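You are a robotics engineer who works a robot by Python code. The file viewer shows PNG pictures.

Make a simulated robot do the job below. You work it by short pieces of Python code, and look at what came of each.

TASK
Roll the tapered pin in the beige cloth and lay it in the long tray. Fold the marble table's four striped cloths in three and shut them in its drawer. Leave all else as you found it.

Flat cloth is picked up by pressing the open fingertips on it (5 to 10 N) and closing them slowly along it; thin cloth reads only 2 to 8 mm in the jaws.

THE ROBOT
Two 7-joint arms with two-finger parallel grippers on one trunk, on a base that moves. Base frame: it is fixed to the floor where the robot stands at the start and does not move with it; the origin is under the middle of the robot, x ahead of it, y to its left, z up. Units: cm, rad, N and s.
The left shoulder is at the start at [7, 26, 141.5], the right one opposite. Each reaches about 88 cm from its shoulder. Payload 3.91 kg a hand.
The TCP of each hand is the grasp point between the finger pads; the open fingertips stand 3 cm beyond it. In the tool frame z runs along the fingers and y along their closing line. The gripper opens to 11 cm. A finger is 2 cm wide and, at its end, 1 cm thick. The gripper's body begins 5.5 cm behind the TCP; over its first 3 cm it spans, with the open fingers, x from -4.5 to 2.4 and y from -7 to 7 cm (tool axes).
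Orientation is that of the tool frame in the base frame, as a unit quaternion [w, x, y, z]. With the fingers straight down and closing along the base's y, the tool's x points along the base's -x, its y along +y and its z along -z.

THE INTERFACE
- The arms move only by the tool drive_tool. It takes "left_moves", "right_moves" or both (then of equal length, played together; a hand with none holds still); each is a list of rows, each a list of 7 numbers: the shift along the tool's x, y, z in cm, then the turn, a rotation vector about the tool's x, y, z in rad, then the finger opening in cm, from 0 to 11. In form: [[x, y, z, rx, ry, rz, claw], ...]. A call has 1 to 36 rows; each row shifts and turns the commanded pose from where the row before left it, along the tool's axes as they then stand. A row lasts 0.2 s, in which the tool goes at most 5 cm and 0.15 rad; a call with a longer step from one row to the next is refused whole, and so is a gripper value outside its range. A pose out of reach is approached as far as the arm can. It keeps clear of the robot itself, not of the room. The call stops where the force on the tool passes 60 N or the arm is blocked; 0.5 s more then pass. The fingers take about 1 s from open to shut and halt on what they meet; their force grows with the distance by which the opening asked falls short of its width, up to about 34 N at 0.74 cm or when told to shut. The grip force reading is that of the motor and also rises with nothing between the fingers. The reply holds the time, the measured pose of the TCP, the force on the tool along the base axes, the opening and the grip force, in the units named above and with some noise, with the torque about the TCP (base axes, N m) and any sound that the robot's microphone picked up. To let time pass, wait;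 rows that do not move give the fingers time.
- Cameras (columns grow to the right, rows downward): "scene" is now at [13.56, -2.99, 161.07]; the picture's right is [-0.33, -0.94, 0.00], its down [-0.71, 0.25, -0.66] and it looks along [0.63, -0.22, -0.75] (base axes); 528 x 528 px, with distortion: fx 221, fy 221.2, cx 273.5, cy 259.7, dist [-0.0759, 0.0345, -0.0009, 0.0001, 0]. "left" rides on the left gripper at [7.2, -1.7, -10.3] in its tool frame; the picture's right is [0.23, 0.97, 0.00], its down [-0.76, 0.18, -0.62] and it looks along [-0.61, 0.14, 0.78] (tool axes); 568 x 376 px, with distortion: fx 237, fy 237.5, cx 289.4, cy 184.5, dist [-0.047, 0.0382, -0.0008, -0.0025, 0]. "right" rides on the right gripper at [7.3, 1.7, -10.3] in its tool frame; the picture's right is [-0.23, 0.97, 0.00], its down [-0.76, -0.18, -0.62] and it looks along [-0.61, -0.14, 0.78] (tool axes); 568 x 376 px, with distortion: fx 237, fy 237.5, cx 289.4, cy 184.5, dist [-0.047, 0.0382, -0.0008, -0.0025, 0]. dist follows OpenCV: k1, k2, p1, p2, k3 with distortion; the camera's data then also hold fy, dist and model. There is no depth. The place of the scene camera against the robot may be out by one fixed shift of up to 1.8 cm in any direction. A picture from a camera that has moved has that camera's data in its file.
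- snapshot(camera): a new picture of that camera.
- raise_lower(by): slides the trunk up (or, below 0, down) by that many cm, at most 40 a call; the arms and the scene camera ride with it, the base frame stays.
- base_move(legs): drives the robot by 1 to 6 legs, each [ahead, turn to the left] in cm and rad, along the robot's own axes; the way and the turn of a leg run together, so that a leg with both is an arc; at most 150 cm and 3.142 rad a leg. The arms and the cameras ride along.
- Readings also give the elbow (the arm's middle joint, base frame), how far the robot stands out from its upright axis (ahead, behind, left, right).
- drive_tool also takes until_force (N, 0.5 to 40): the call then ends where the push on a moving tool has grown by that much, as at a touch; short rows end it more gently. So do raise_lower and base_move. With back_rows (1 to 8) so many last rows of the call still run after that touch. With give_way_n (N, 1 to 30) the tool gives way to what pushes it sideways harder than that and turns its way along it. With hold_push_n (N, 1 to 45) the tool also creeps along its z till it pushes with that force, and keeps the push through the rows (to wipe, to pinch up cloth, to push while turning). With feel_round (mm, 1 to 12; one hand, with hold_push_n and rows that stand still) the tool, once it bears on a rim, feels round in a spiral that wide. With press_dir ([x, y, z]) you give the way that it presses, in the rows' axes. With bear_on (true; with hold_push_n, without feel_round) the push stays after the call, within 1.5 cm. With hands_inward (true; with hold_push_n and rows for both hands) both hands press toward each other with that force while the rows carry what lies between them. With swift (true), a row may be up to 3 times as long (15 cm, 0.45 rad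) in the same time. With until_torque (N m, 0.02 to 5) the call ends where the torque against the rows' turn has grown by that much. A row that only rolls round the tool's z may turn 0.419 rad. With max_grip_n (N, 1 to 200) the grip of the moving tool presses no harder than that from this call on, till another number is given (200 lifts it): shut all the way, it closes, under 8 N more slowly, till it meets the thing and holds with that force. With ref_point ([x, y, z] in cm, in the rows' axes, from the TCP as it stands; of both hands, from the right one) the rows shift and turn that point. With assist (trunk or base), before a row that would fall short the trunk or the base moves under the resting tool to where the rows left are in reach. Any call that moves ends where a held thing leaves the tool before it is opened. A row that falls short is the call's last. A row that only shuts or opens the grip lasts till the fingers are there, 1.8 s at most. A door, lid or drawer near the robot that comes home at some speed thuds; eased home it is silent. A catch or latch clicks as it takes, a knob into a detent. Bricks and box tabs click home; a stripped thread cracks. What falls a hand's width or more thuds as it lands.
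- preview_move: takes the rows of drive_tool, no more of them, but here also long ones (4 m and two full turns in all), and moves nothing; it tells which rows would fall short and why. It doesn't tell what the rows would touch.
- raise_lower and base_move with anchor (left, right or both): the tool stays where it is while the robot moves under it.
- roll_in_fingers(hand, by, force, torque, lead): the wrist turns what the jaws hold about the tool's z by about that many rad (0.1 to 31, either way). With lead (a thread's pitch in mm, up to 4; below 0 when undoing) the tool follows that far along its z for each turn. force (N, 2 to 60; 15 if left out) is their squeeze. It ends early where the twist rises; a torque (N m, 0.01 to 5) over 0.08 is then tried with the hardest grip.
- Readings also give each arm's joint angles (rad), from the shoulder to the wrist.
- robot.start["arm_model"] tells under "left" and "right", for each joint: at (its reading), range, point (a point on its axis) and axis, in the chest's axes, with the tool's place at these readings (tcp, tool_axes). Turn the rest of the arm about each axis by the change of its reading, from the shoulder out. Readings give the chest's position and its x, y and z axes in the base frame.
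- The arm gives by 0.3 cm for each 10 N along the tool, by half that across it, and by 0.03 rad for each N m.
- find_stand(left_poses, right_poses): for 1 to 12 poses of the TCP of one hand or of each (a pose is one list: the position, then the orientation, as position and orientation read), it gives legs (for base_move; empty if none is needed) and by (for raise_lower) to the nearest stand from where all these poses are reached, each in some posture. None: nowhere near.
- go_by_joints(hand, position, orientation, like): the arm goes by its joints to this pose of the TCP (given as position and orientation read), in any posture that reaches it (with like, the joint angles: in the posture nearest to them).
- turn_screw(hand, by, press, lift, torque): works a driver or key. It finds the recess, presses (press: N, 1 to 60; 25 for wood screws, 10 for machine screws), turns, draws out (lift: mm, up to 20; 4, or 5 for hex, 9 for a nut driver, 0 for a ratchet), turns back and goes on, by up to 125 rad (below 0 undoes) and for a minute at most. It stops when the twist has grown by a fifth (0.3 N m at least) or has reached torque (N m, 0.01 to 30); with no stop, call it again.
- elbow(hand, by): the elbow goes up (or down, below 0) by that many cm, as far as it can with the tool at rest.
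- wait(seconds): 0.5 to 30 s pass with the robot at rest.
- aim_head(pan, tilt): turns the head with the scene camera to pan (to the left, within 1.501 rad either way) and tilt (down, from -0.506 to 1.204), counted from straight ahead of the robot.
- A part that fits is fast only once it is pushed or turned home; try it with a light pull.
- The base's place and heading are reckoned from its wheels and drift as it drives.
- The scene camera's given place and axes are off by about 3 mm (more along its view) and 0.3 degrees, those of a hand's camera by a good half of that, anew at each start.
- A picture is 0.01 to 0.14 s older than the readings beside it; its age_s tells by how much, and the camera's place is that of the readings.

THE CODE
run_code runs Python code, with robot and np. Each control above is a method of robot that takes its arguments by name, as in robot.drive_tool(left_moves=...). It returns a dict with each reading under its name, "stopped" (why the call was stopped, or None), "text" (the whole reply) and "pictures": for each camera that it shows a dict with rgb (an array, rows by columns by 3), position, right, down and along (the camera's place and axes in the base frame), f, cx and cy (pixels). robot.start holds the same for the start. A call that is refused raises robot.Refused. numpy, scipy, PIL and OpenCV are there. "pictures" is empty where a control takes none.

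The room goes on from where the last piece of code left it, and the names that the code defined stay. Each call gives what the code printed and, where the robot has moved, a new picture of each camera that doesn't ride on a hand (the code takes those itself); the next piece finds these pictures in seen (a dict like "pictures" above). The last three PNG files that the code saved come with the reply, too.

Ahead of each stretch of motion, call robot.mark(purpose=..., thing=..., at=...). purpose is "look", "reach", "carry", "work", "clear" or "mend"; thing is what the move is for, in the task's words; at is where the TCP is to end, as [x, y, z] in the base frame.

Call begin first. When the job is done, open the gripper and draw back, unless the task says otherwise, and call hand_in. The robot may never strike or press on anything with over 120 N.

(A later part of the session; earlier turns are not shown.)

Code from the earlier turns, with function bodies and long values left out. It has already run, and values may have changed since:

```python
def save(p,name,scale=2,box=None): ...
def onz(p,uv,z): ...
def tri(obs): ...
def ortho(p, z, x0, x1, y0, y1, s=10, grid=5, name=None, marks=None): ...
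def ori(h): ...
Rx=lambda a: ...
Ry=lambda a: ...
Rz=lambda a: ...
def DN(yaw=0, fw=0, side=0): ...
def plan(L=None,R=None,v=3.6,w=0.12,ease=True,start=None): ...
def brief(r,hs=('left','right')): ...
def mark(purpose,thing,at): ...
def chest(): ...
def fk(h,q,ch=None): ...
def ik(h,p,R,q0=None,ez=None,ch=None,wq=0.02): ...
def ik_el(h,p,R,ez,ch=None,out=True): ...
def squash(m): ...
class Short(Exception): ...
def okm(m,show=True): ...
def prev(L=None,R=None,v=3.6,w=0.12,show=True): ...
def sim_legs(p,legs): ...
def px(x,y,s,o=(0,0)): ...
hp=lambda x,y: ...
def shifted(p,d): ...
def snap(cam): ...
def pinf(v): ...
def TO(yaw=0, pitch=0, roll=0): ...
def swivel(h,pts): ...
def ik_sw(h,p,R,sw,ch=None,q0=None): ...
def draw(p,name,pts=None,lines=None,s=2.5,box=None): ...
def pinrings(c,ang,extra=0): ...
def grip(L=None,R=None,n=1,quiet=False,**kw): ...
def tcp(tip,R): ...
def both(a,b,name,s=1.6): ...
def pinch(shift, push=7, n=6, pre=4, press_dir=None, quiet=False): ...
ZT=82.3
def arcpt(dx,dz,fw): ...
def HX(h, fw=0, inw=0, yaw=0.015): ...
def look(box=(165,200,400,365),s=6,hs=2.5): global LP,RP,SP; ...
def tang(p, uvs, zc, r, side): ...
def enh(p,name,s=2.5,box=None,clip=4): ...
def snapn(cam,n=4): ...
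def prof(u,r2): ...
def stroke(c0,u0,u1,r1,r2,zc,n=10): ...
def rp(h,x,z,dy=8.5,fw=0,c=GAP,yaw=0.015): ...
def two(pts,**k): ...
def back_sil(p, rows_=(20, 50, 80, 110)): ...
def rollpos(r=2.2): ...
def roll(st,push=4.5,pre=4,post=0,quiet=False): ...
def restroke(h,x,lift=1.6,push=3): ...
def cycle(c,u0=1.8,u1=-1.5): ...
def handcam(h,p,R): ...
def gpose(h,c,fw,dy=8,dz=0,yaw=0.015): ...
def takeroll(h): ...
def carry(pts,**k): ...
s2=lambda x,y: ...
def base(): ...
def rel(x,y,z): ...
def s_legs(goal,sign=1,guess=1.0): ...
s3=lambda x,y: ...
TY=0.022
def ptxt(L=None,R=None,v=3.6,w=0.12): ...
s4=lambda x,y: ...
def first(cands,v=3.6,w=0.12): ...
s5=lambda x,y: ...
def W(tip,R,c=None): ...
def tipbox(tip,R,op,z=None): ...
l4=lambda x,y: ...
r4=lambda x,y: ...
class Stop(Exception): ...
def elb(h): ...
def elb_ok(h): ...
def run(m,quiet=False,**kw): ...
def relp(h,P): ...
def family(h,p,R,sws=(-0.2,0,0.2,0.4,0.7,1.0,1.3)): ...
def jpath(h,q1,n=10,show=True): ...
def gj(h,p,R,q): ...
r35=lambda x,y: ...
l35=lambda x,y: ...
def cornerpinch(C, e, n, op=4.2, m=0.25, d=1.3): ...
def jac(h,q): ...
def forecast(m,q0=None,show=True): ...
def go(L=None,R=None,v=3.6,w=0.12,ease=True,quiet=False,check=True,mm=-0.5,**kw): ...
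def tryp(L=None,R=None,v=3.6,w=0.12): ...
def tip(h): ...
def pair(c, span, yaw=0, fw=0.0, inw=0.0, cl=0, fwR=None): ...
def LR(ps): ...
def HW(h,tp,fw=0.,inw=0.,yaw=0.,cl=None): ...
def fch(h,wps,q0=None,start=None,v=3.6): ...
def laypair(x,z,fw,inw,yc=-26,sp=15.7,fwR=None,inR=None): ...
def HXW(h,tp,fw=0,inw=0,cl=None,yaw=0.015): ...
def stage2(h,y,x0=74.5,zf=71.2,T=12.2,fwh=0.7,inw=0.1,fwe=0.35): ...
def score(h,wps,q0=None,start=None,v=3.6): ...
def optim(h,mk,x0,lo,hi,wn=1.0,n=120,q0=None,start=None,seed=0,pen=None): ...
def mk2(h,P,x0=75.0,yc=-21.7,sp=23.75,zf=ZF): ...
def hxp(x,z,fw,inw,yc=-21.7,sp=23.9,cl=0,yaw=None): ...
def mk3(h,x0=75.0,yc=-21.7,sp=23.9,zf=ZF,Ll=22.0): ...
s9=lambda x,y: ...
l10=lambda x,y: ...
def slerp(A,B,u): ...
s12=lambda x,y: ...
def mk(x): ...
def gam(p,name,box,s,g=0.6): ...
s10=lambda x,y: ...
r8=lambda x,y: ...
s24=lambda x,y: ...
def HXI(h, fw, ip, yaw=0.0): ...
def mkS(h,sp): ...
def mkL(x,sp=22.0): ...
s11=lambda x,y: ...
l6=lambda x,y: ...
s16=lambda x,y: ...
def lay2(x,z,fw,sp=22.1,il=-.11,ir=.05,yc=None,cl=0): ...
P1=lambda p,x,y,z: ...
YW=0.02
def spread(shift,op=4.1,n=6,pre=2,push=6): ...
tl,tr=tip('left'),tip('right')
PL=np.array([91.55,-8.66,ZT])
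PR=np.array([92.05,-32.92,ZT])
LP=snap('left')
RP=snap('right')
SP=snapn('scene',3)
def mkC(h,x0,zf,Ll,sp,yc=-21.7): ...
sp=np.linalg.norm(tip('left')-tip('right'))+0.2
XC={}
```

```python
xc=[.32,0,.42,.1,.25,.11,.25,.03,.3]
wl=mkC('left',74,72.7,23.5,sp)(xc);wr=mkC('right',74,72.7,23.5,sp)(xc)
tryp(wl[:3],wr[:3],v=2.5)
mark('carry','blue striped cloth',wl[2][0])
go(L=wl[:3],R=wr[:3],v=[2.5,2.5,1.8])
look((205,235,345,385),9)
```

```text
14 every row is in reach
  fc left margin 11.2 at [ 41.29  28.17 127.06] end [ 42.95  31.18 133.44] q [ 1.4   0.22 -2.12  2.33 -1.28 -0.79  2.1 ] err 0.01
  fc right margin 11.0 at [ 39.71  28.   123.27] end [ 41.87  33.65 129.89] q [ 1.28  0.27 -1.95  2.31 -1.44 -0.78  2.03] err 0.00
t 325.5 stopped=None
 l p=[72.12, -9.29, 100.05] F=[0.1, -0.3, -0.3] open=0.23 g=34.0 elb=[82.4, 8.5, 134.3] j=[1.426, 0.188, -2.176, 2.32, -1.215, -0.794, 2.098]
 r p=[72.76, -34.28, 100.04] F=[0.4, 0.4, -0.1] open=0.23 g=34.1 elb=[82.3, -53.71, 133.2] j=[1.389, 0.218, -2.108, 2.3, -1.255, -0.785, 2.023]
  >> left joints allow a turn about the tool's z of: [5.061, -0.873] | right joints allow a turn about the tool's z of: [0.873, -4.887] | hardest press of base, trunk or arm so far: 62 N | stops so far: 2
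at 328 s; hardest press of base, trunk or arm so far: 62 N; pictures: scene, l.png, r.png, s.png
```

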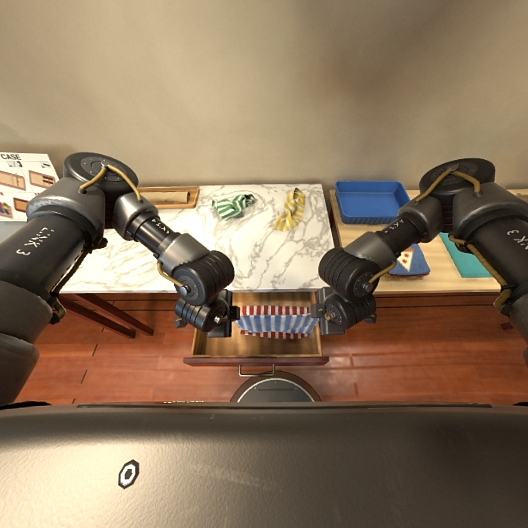

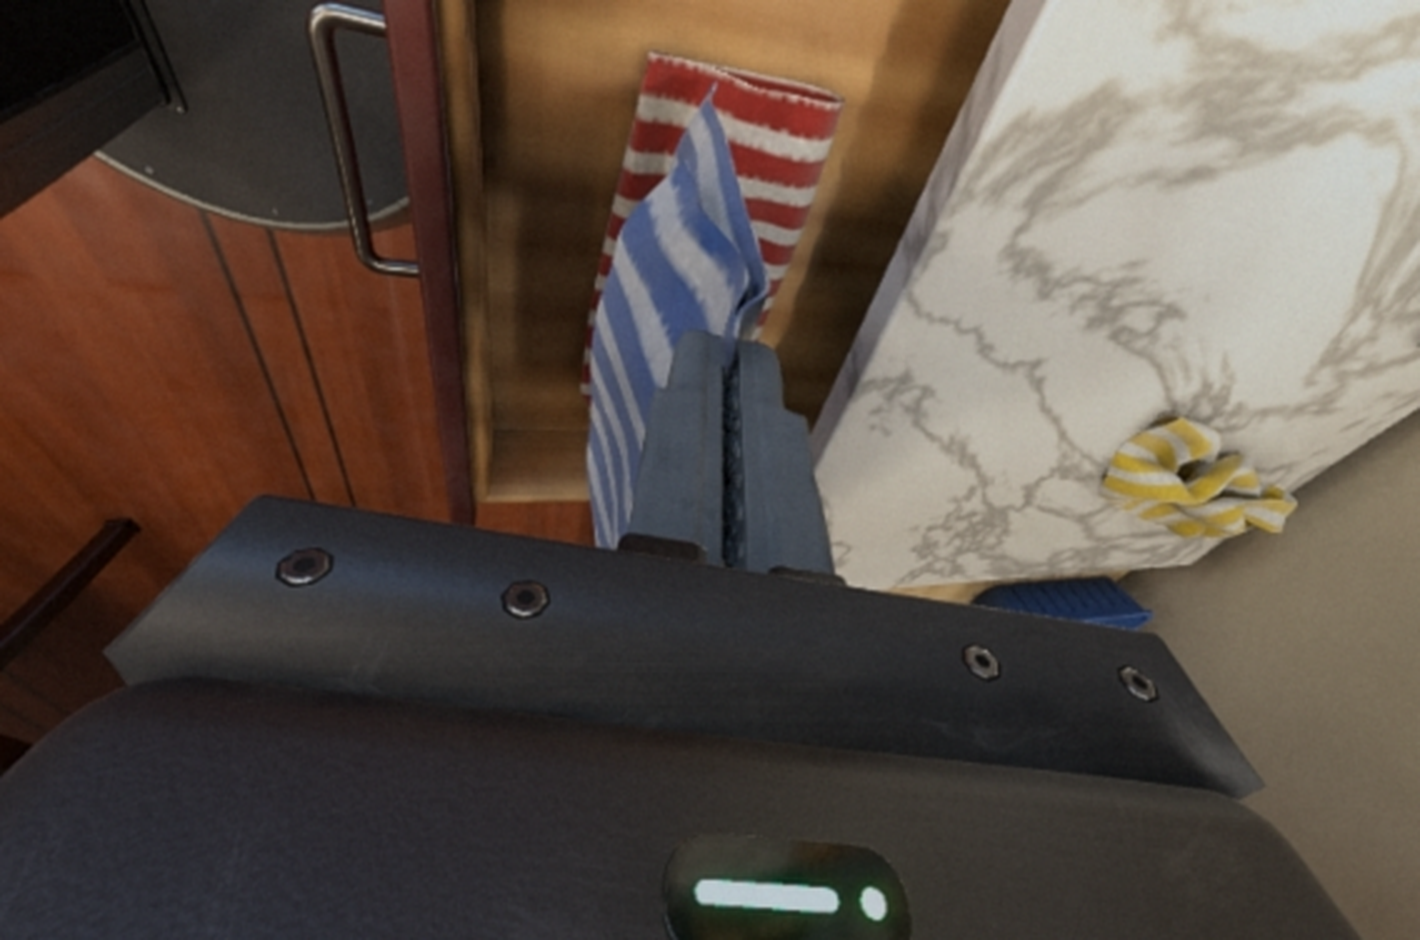

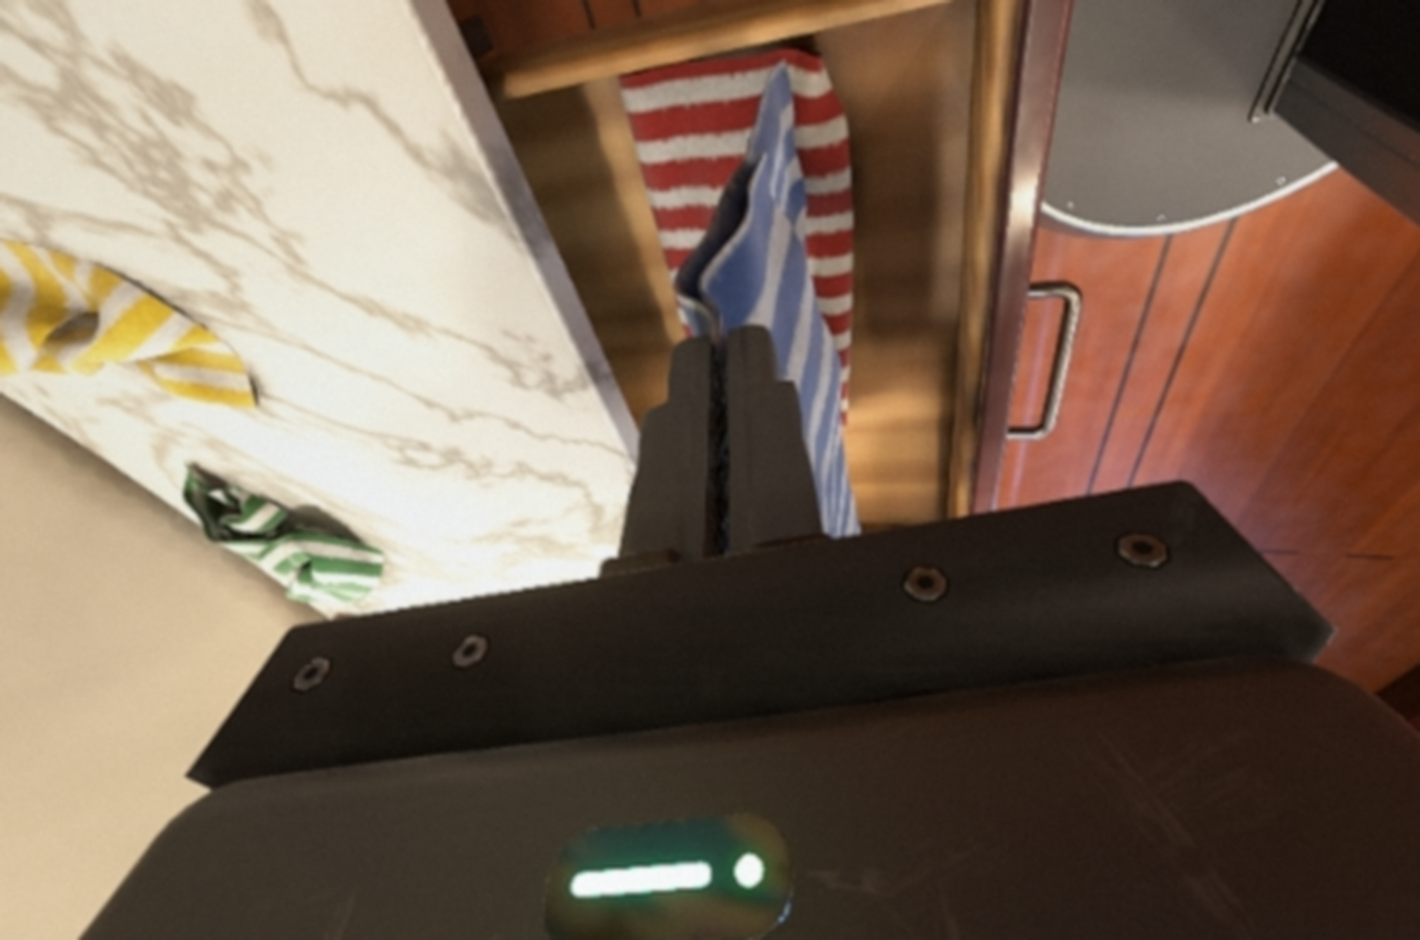

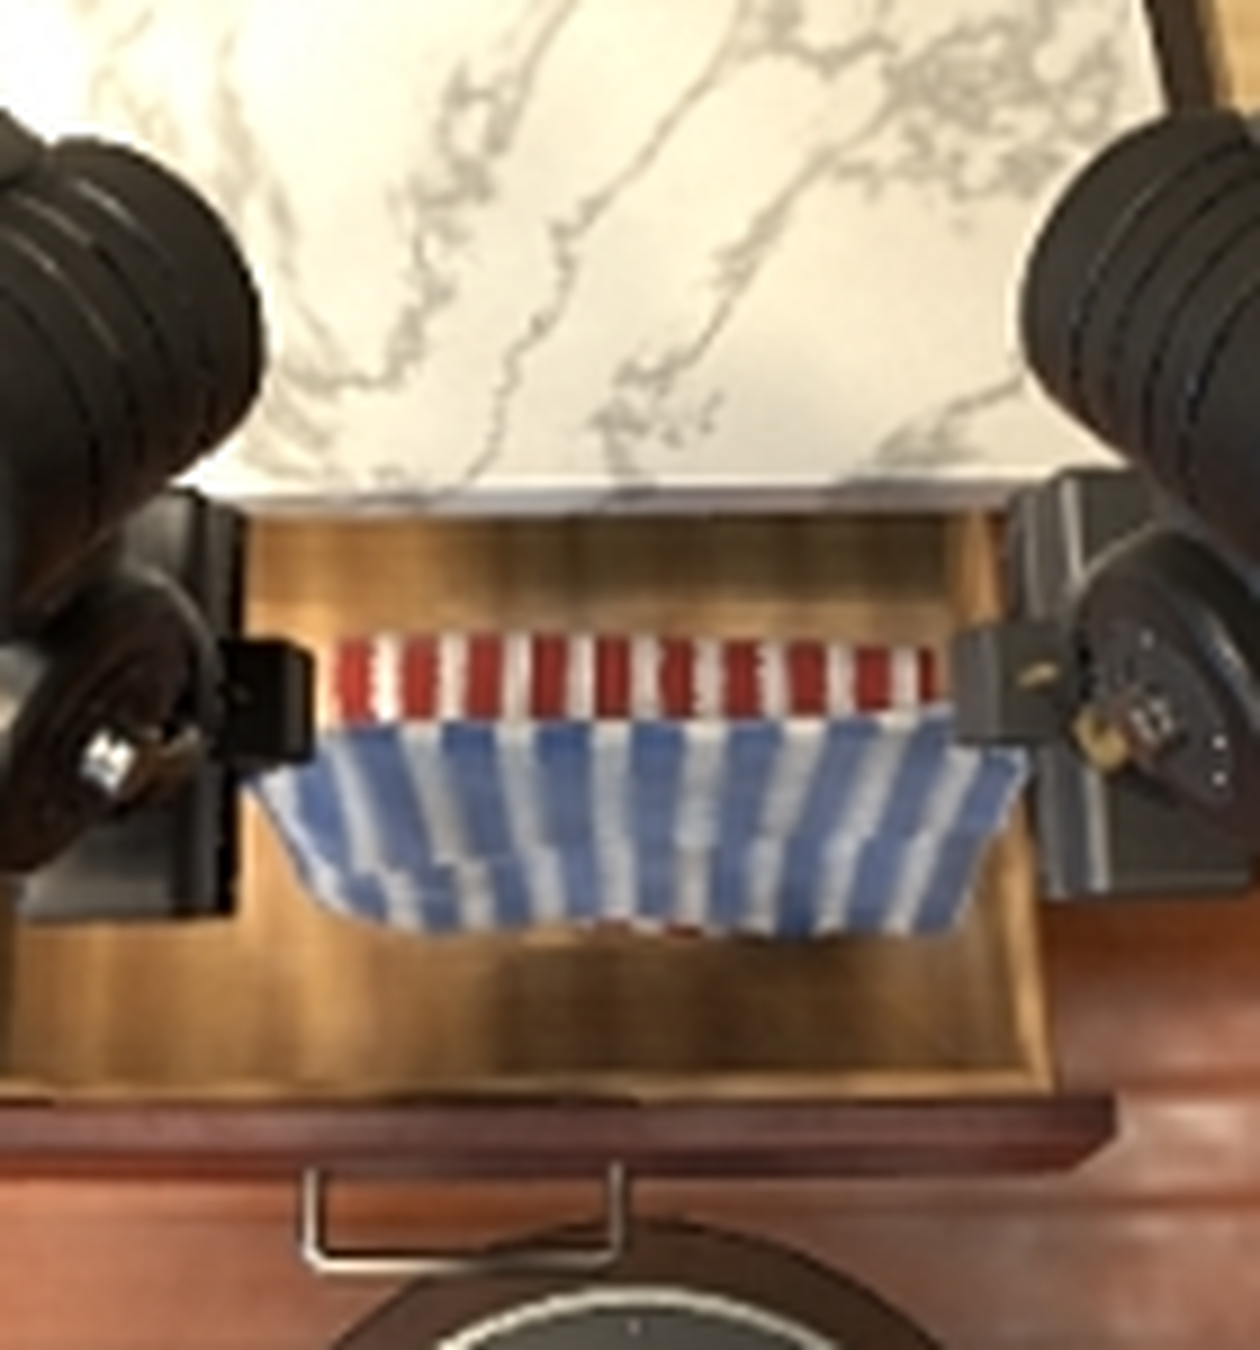

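```python
print(onz(LP,[hp(713,88)],74),onz(RP,[hp(783,62)],74),onz(SP,[s9(640,925),s9(420,930),s9(945,935)],74))
ps=[hxp(74,96.0,.25,.09,sp=sp),hxp(78.3,93.6,.25,.03,sp=sp)]
mark('work','blue striped cloth',ps[-1][0][0])
go(**LR(ps),v=1.4,w=0.06)
look((205,235,345,385),9)
```

```text
[[77.47 -8.74 74.  ]] [[ 75.4  -35.26  74.  ]] [[ 72.5  -22.35  74.  ]
 [ 72.23 -13.09  74.  ]
 [ 72.08 -35.19  74.  ]]
t 330.7 stopped=None
 l p=[77.26, -9.4, 96.44] F=[-0.2, -0.3, -0.2] open=0.23 g=33.9 elb=[81.8, 10.0, 132.6] j=[1.375, 0.23, -2.14, 2.068, -1.136, -0.703, 1.817]
 r p=[77.78, -34.03, 96.46] F=[0.3, 0.3, -0.2] open=0.23 g=34.5 elb=[81.8, -54.5, 131.6] j=[1.342, 0.243, -2.075, 2.044, -1.178, -0.696, 1.751]
  >> left joints allow a turn about the tool's z of: [4.887, -1.222] | right joints allow a turn about the tool's z of: [1.222, -4.887] | hardest press of base, trunk or arm so far: 62 N | stops so far: 2
at 331 s; hardest press of base, trunk or arm so far: 62 N; pictures: scene, l.png, r.png, s.png
```

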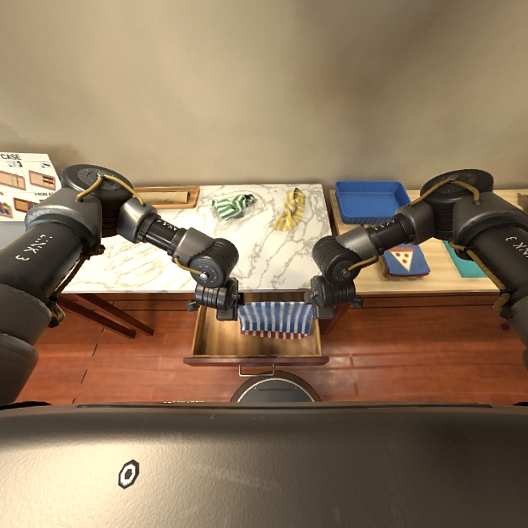

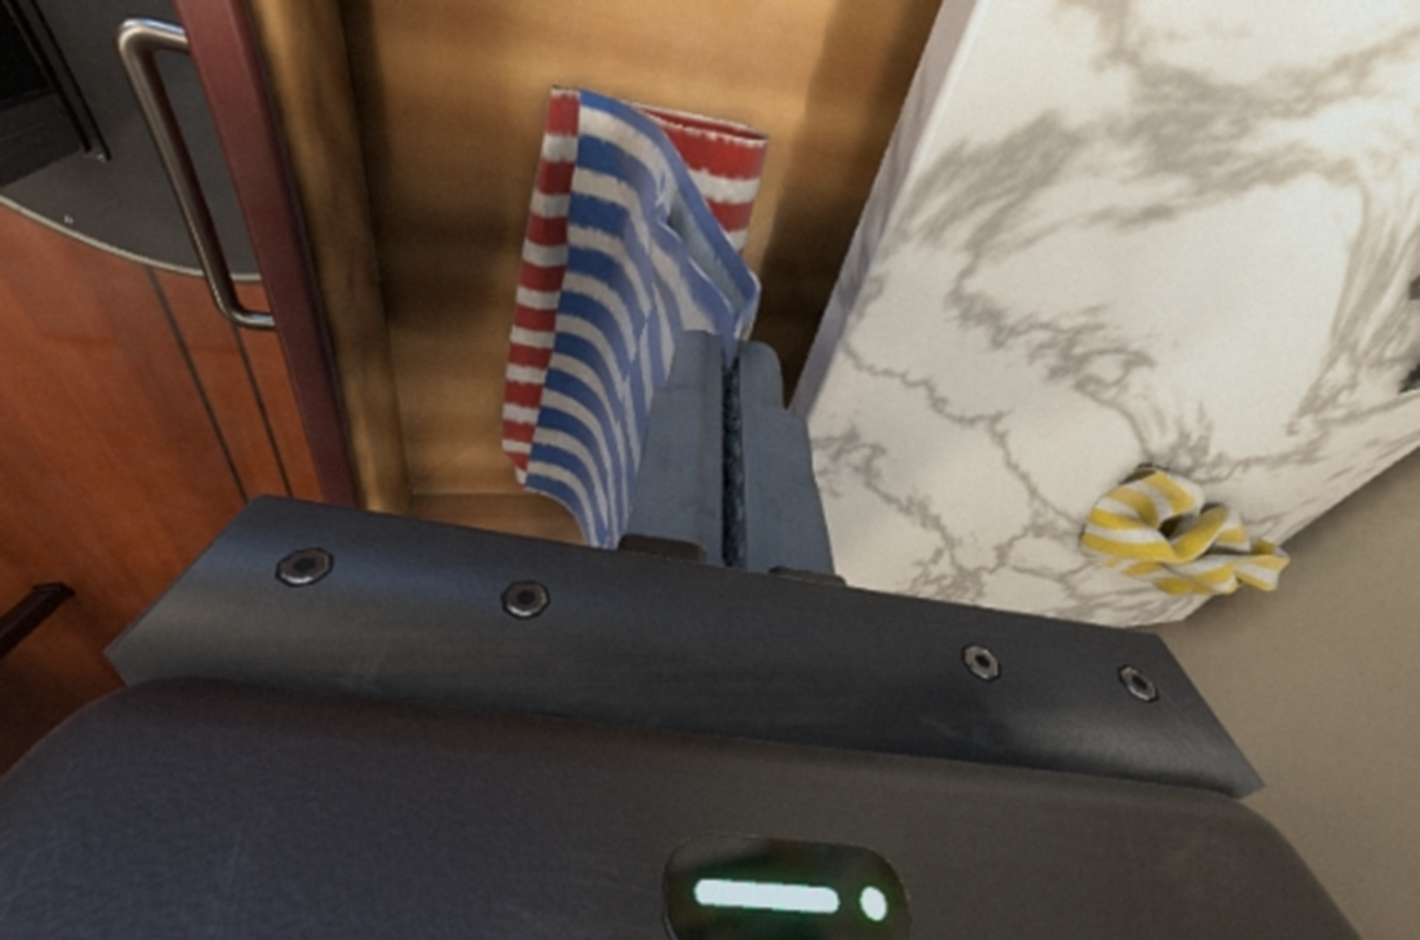

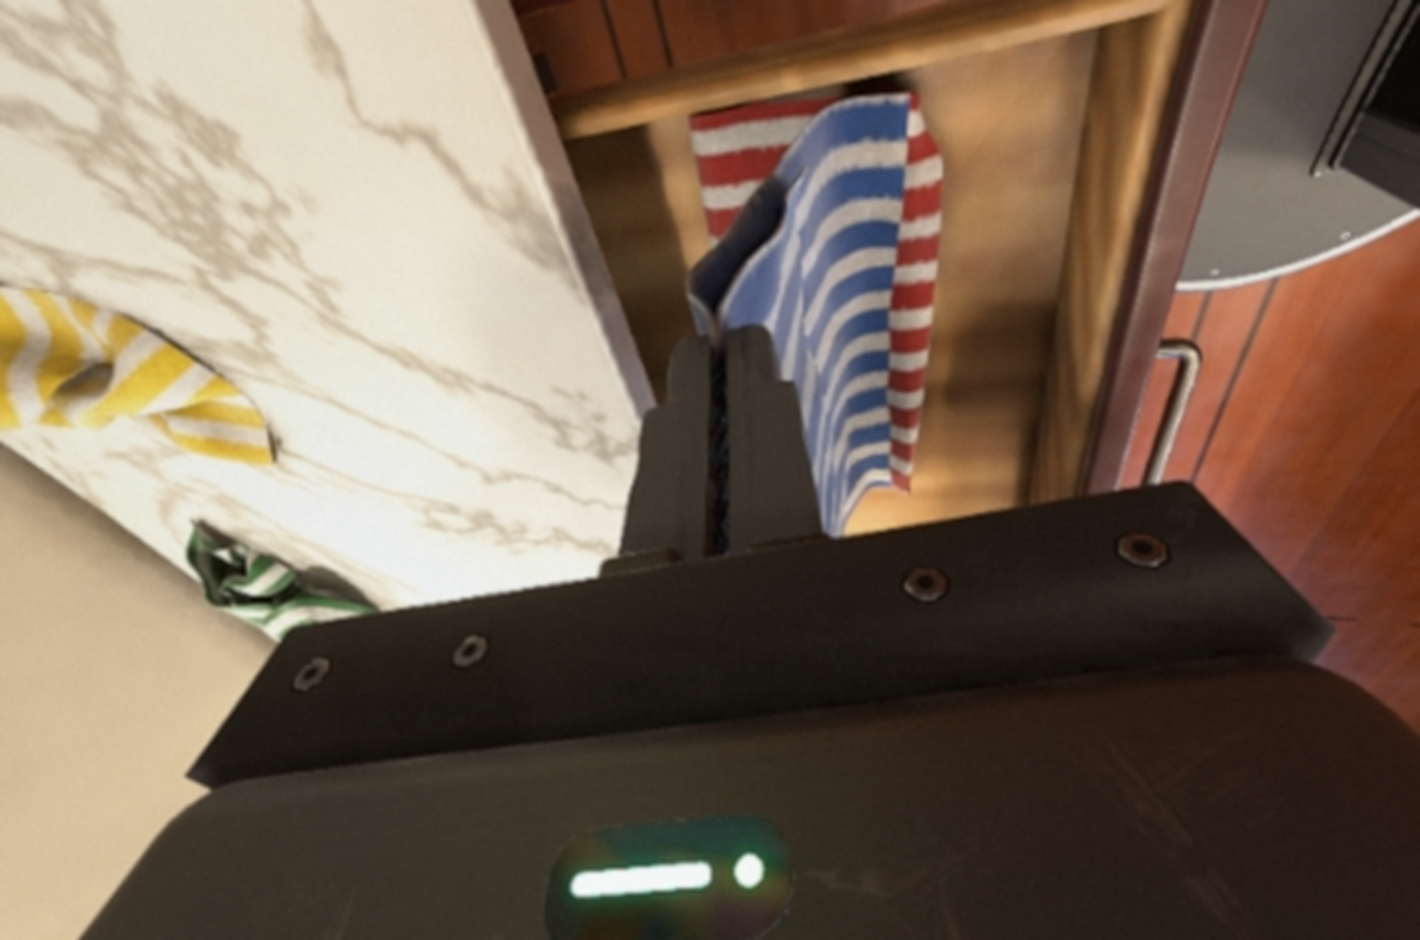

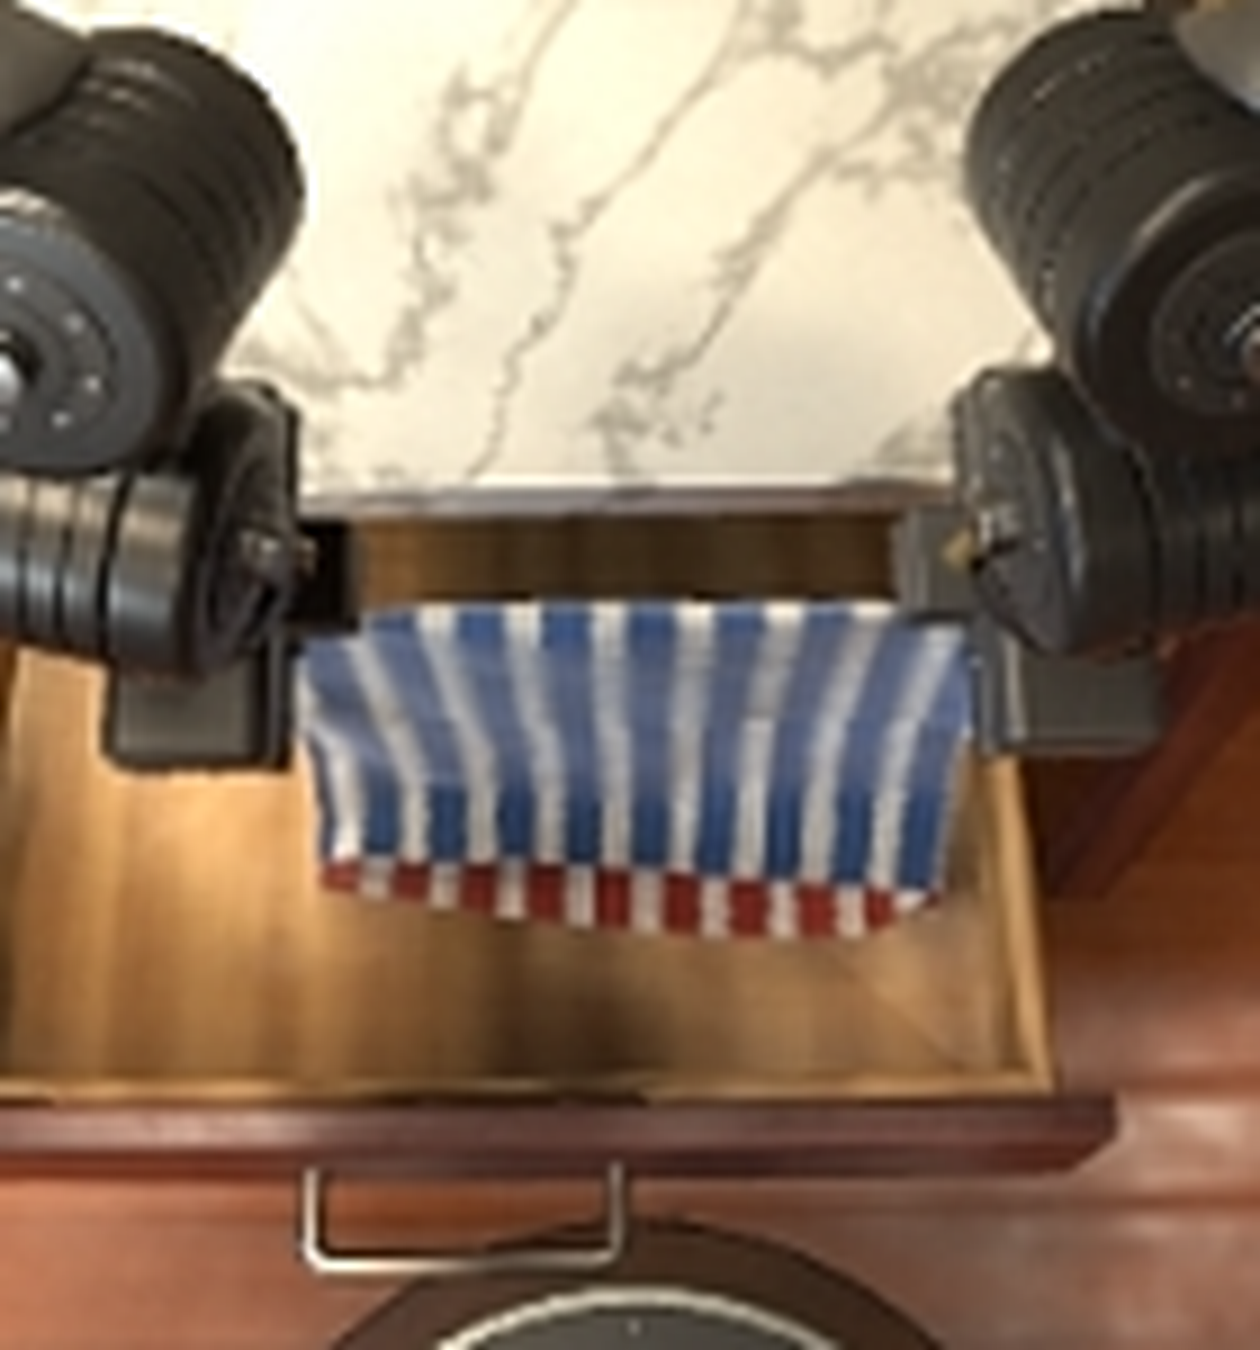

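```python
cl_,_=tri([(LP,hp(581,90)),(RP,hp(890,482))]);cr_,_=tri([(RP,hp(910,93)),(LP,hp(524,488))]);print(cl_,cr_)
x0=(cl_[0]+cr_[0])/2;yw=np.arctan2(cr_[0]-cl_[0],cl_[1]-cr_[1]);print(x0,yw)
if abs(x0-74.5)<1.2:
    ps=[hxp(82,89.8,.28,0,sp=sp,yaw=yw*.3),hxp(x0+11.9,84.7,.3,0,sp=sp,yaw=yw*.7)]
    mark('work','blue striped cloth',ps[-1][0][0])
    go(**LR(ps),v=1.8,w=0.06)
    look((205,235,345,385),9)
```

```text
[75.82 -8.22 71.18] [ 74.16 -35.03  72.19]
74.9899053293307 -0.062008493636337786
t 333.7 stopped=None
 l p=[86.53, -9.45, 87.52] F=[-0.3, -0.4, -0.1] open=0.23 g=34.0 elb=[80.4, 10.0, 127.9] j=[1.25, 0.225, -2.183, 1.578, -0.785, -0.606, 1.244]
 r p=[85.45, -33.83, 87.6] F=[0.3, 0.3, -0.3] open=0.23 g=34.4 elb=[80.3, -53.5, 126.7] j=[1.211, 0.213, -2.114, 1.583, -0.894, -0.649, 1.368]
  >> left joints allow a turn about the tool's z of: [4.363, -5.061] | right joints allow a turn about the tool's z of: [5.061, -4.538] | hardest press of base, trunk or arm so far: 62 N | stops so far: 2
at 334 s; hardest press of base, trunk or arm so far: 62 N; pictures: scene, l.png, r.png, s.png
```

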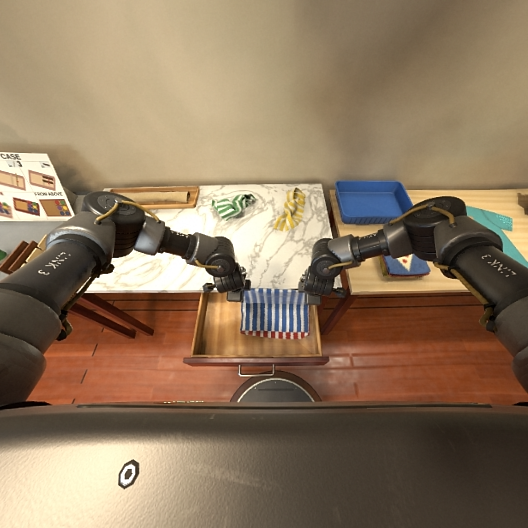

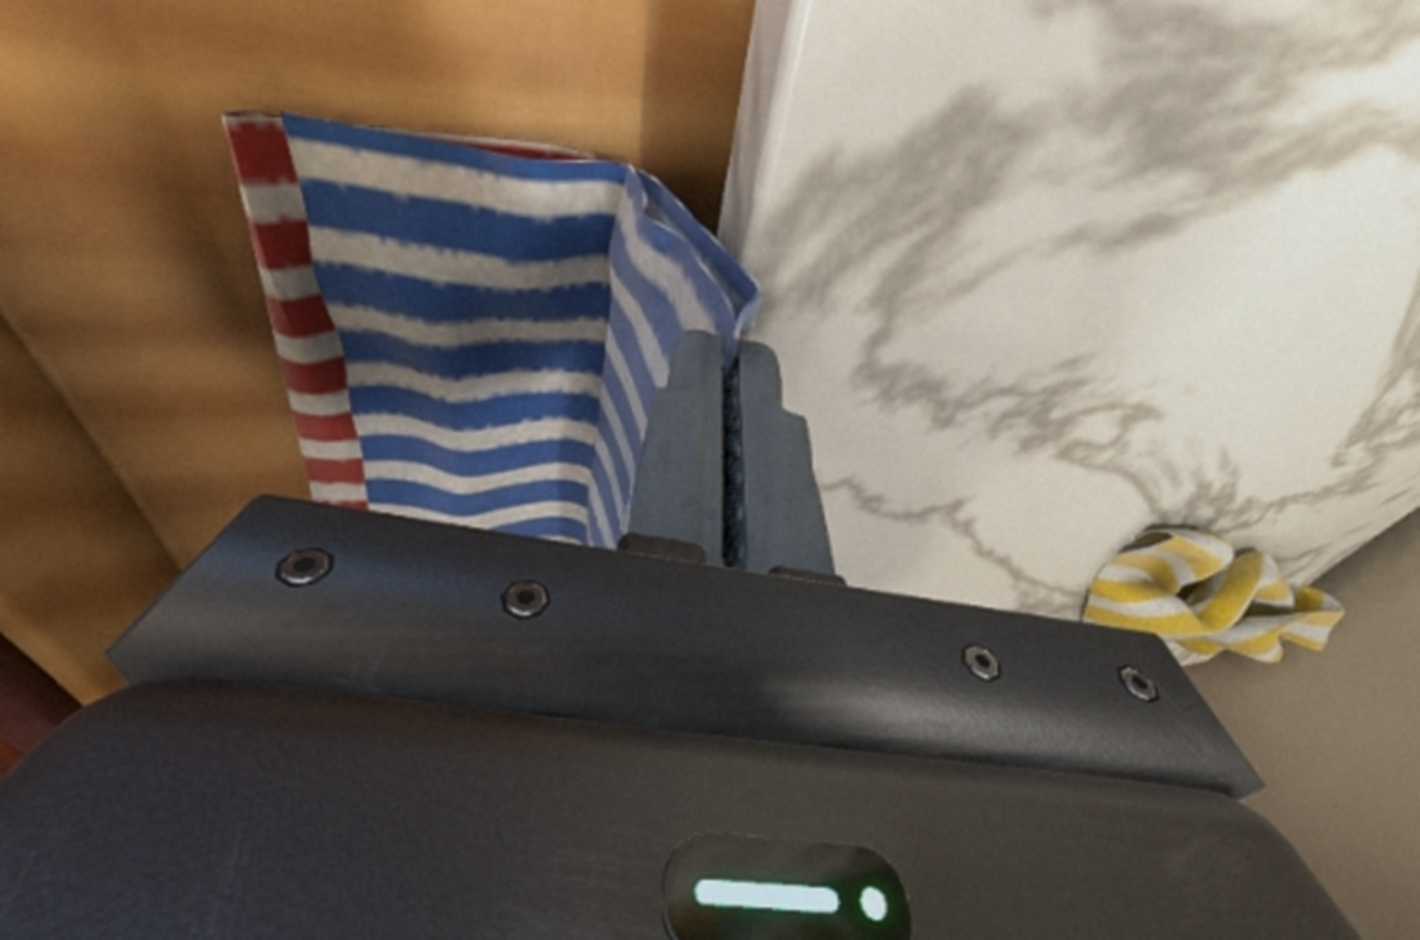

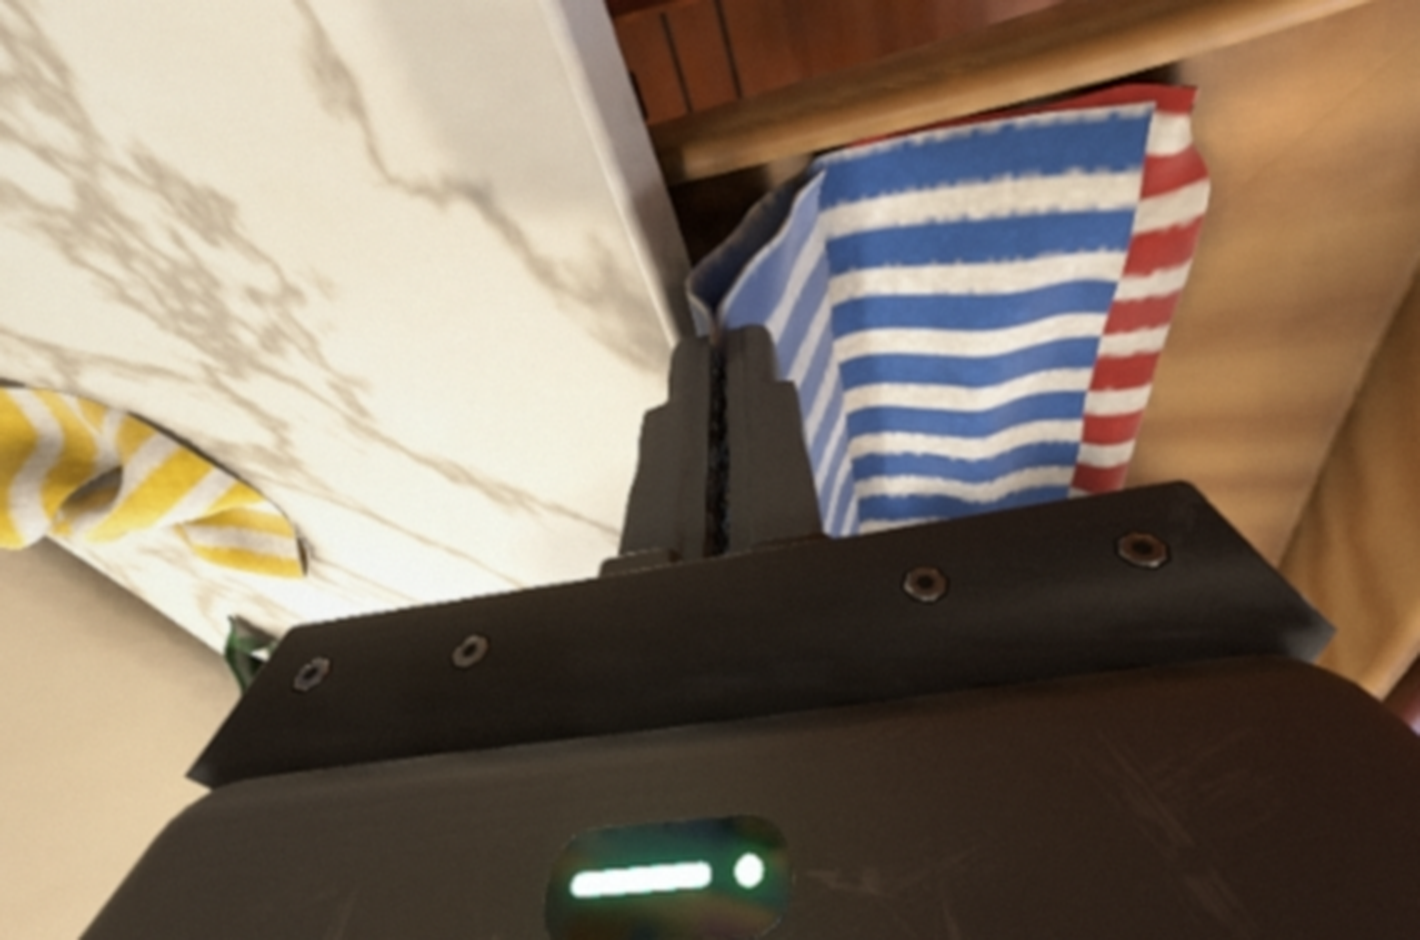

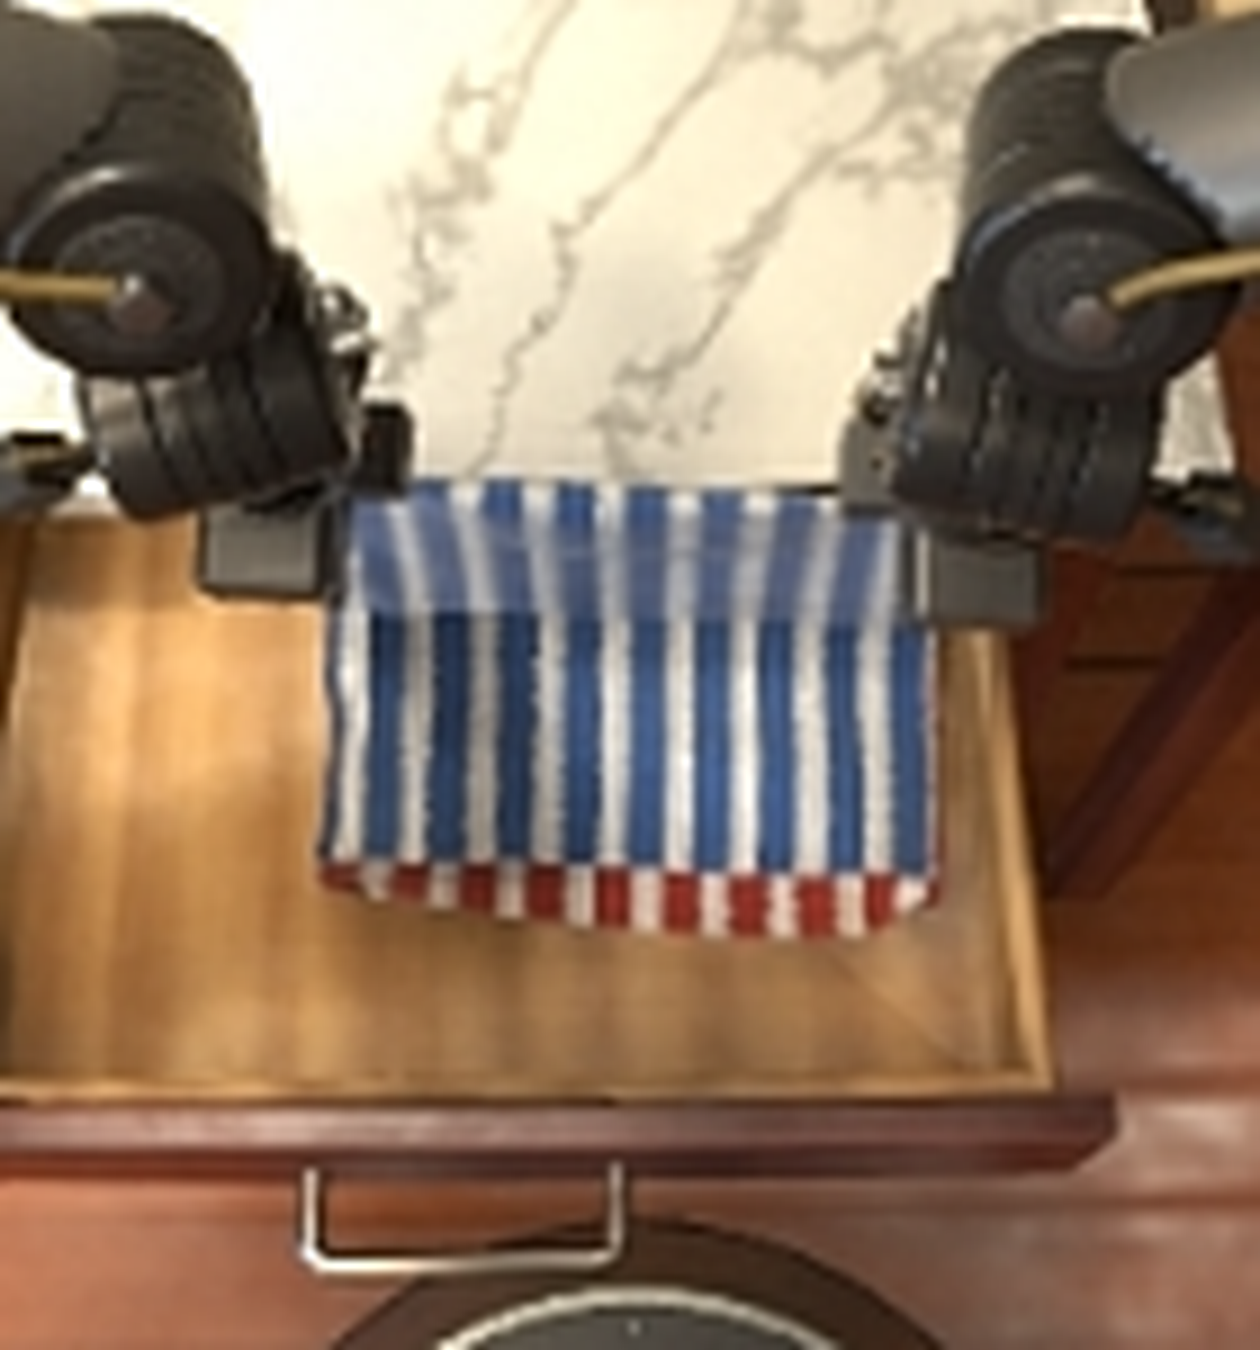

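```python
print(onz(LP,[hp(282,115)],71.8),onz(RP,[hp(1155,102)],72.4))
yw=-0.03
ps=[hxp(86.4,83.7,.3,0,sp=sp,yaw=yw),hxp(81.2,78.8,.28,0,sp=sp,yaw=yw)]
mark('work','blue striped cloth',hxp(76.1,73.5,.2,0,sp=sp,yaw=yw)[0][0])
go(**LR(ps),v=1.6,w=0.06,quiet=True)
LP=snap('left');RP=snap('right');save(LP,'l0.png',3.5,(130,0,480,240));save(RP,'r0.png',3.5,(110,0,460,240))
go(**LR([hxp(76.1,73.6,.22,0,sp=sp,yaw=yw)]),v=1.5,w=0.06)
LP=snap('left');save(LP,'l.png',2.5)
```

```text
[[75.86 -8.12 71.8 ]] [[ 74.9  -34.89  72.4 ]]
t 337.9 stopped=None
 l p=[75.81, -9.56, 76.56] F=[0.0, -0.4, 0.2] open=0.23 g=33.4 elb=[74.6, 9.8, 117.9] j=[0.935, 0.223, -2.169, 1.454, -0.639, -0.735, 1.094]
 r p=[75.15, -33.82, 76.5] F=[0.2, 0.1, 0.1] open=0.23 g=33.9 elb=[74.8, -52.9, 117.5] j=[0.927, 0.194, -2.168, 1.447, -0.686, -0.749, 1.208]
  >> left joints allow a turn about the tool's z of: [4.363, -4.712] | right joints allow a turn about the tool's z of: [4.712, -4.538] | hardest press of base, trunk or arm so far: 62 N | stops so far: 2
at 338 s; hardest press of base, trunk or arm so far: 62 N; pictures: scene, l0.png, r0.png, l.png
```

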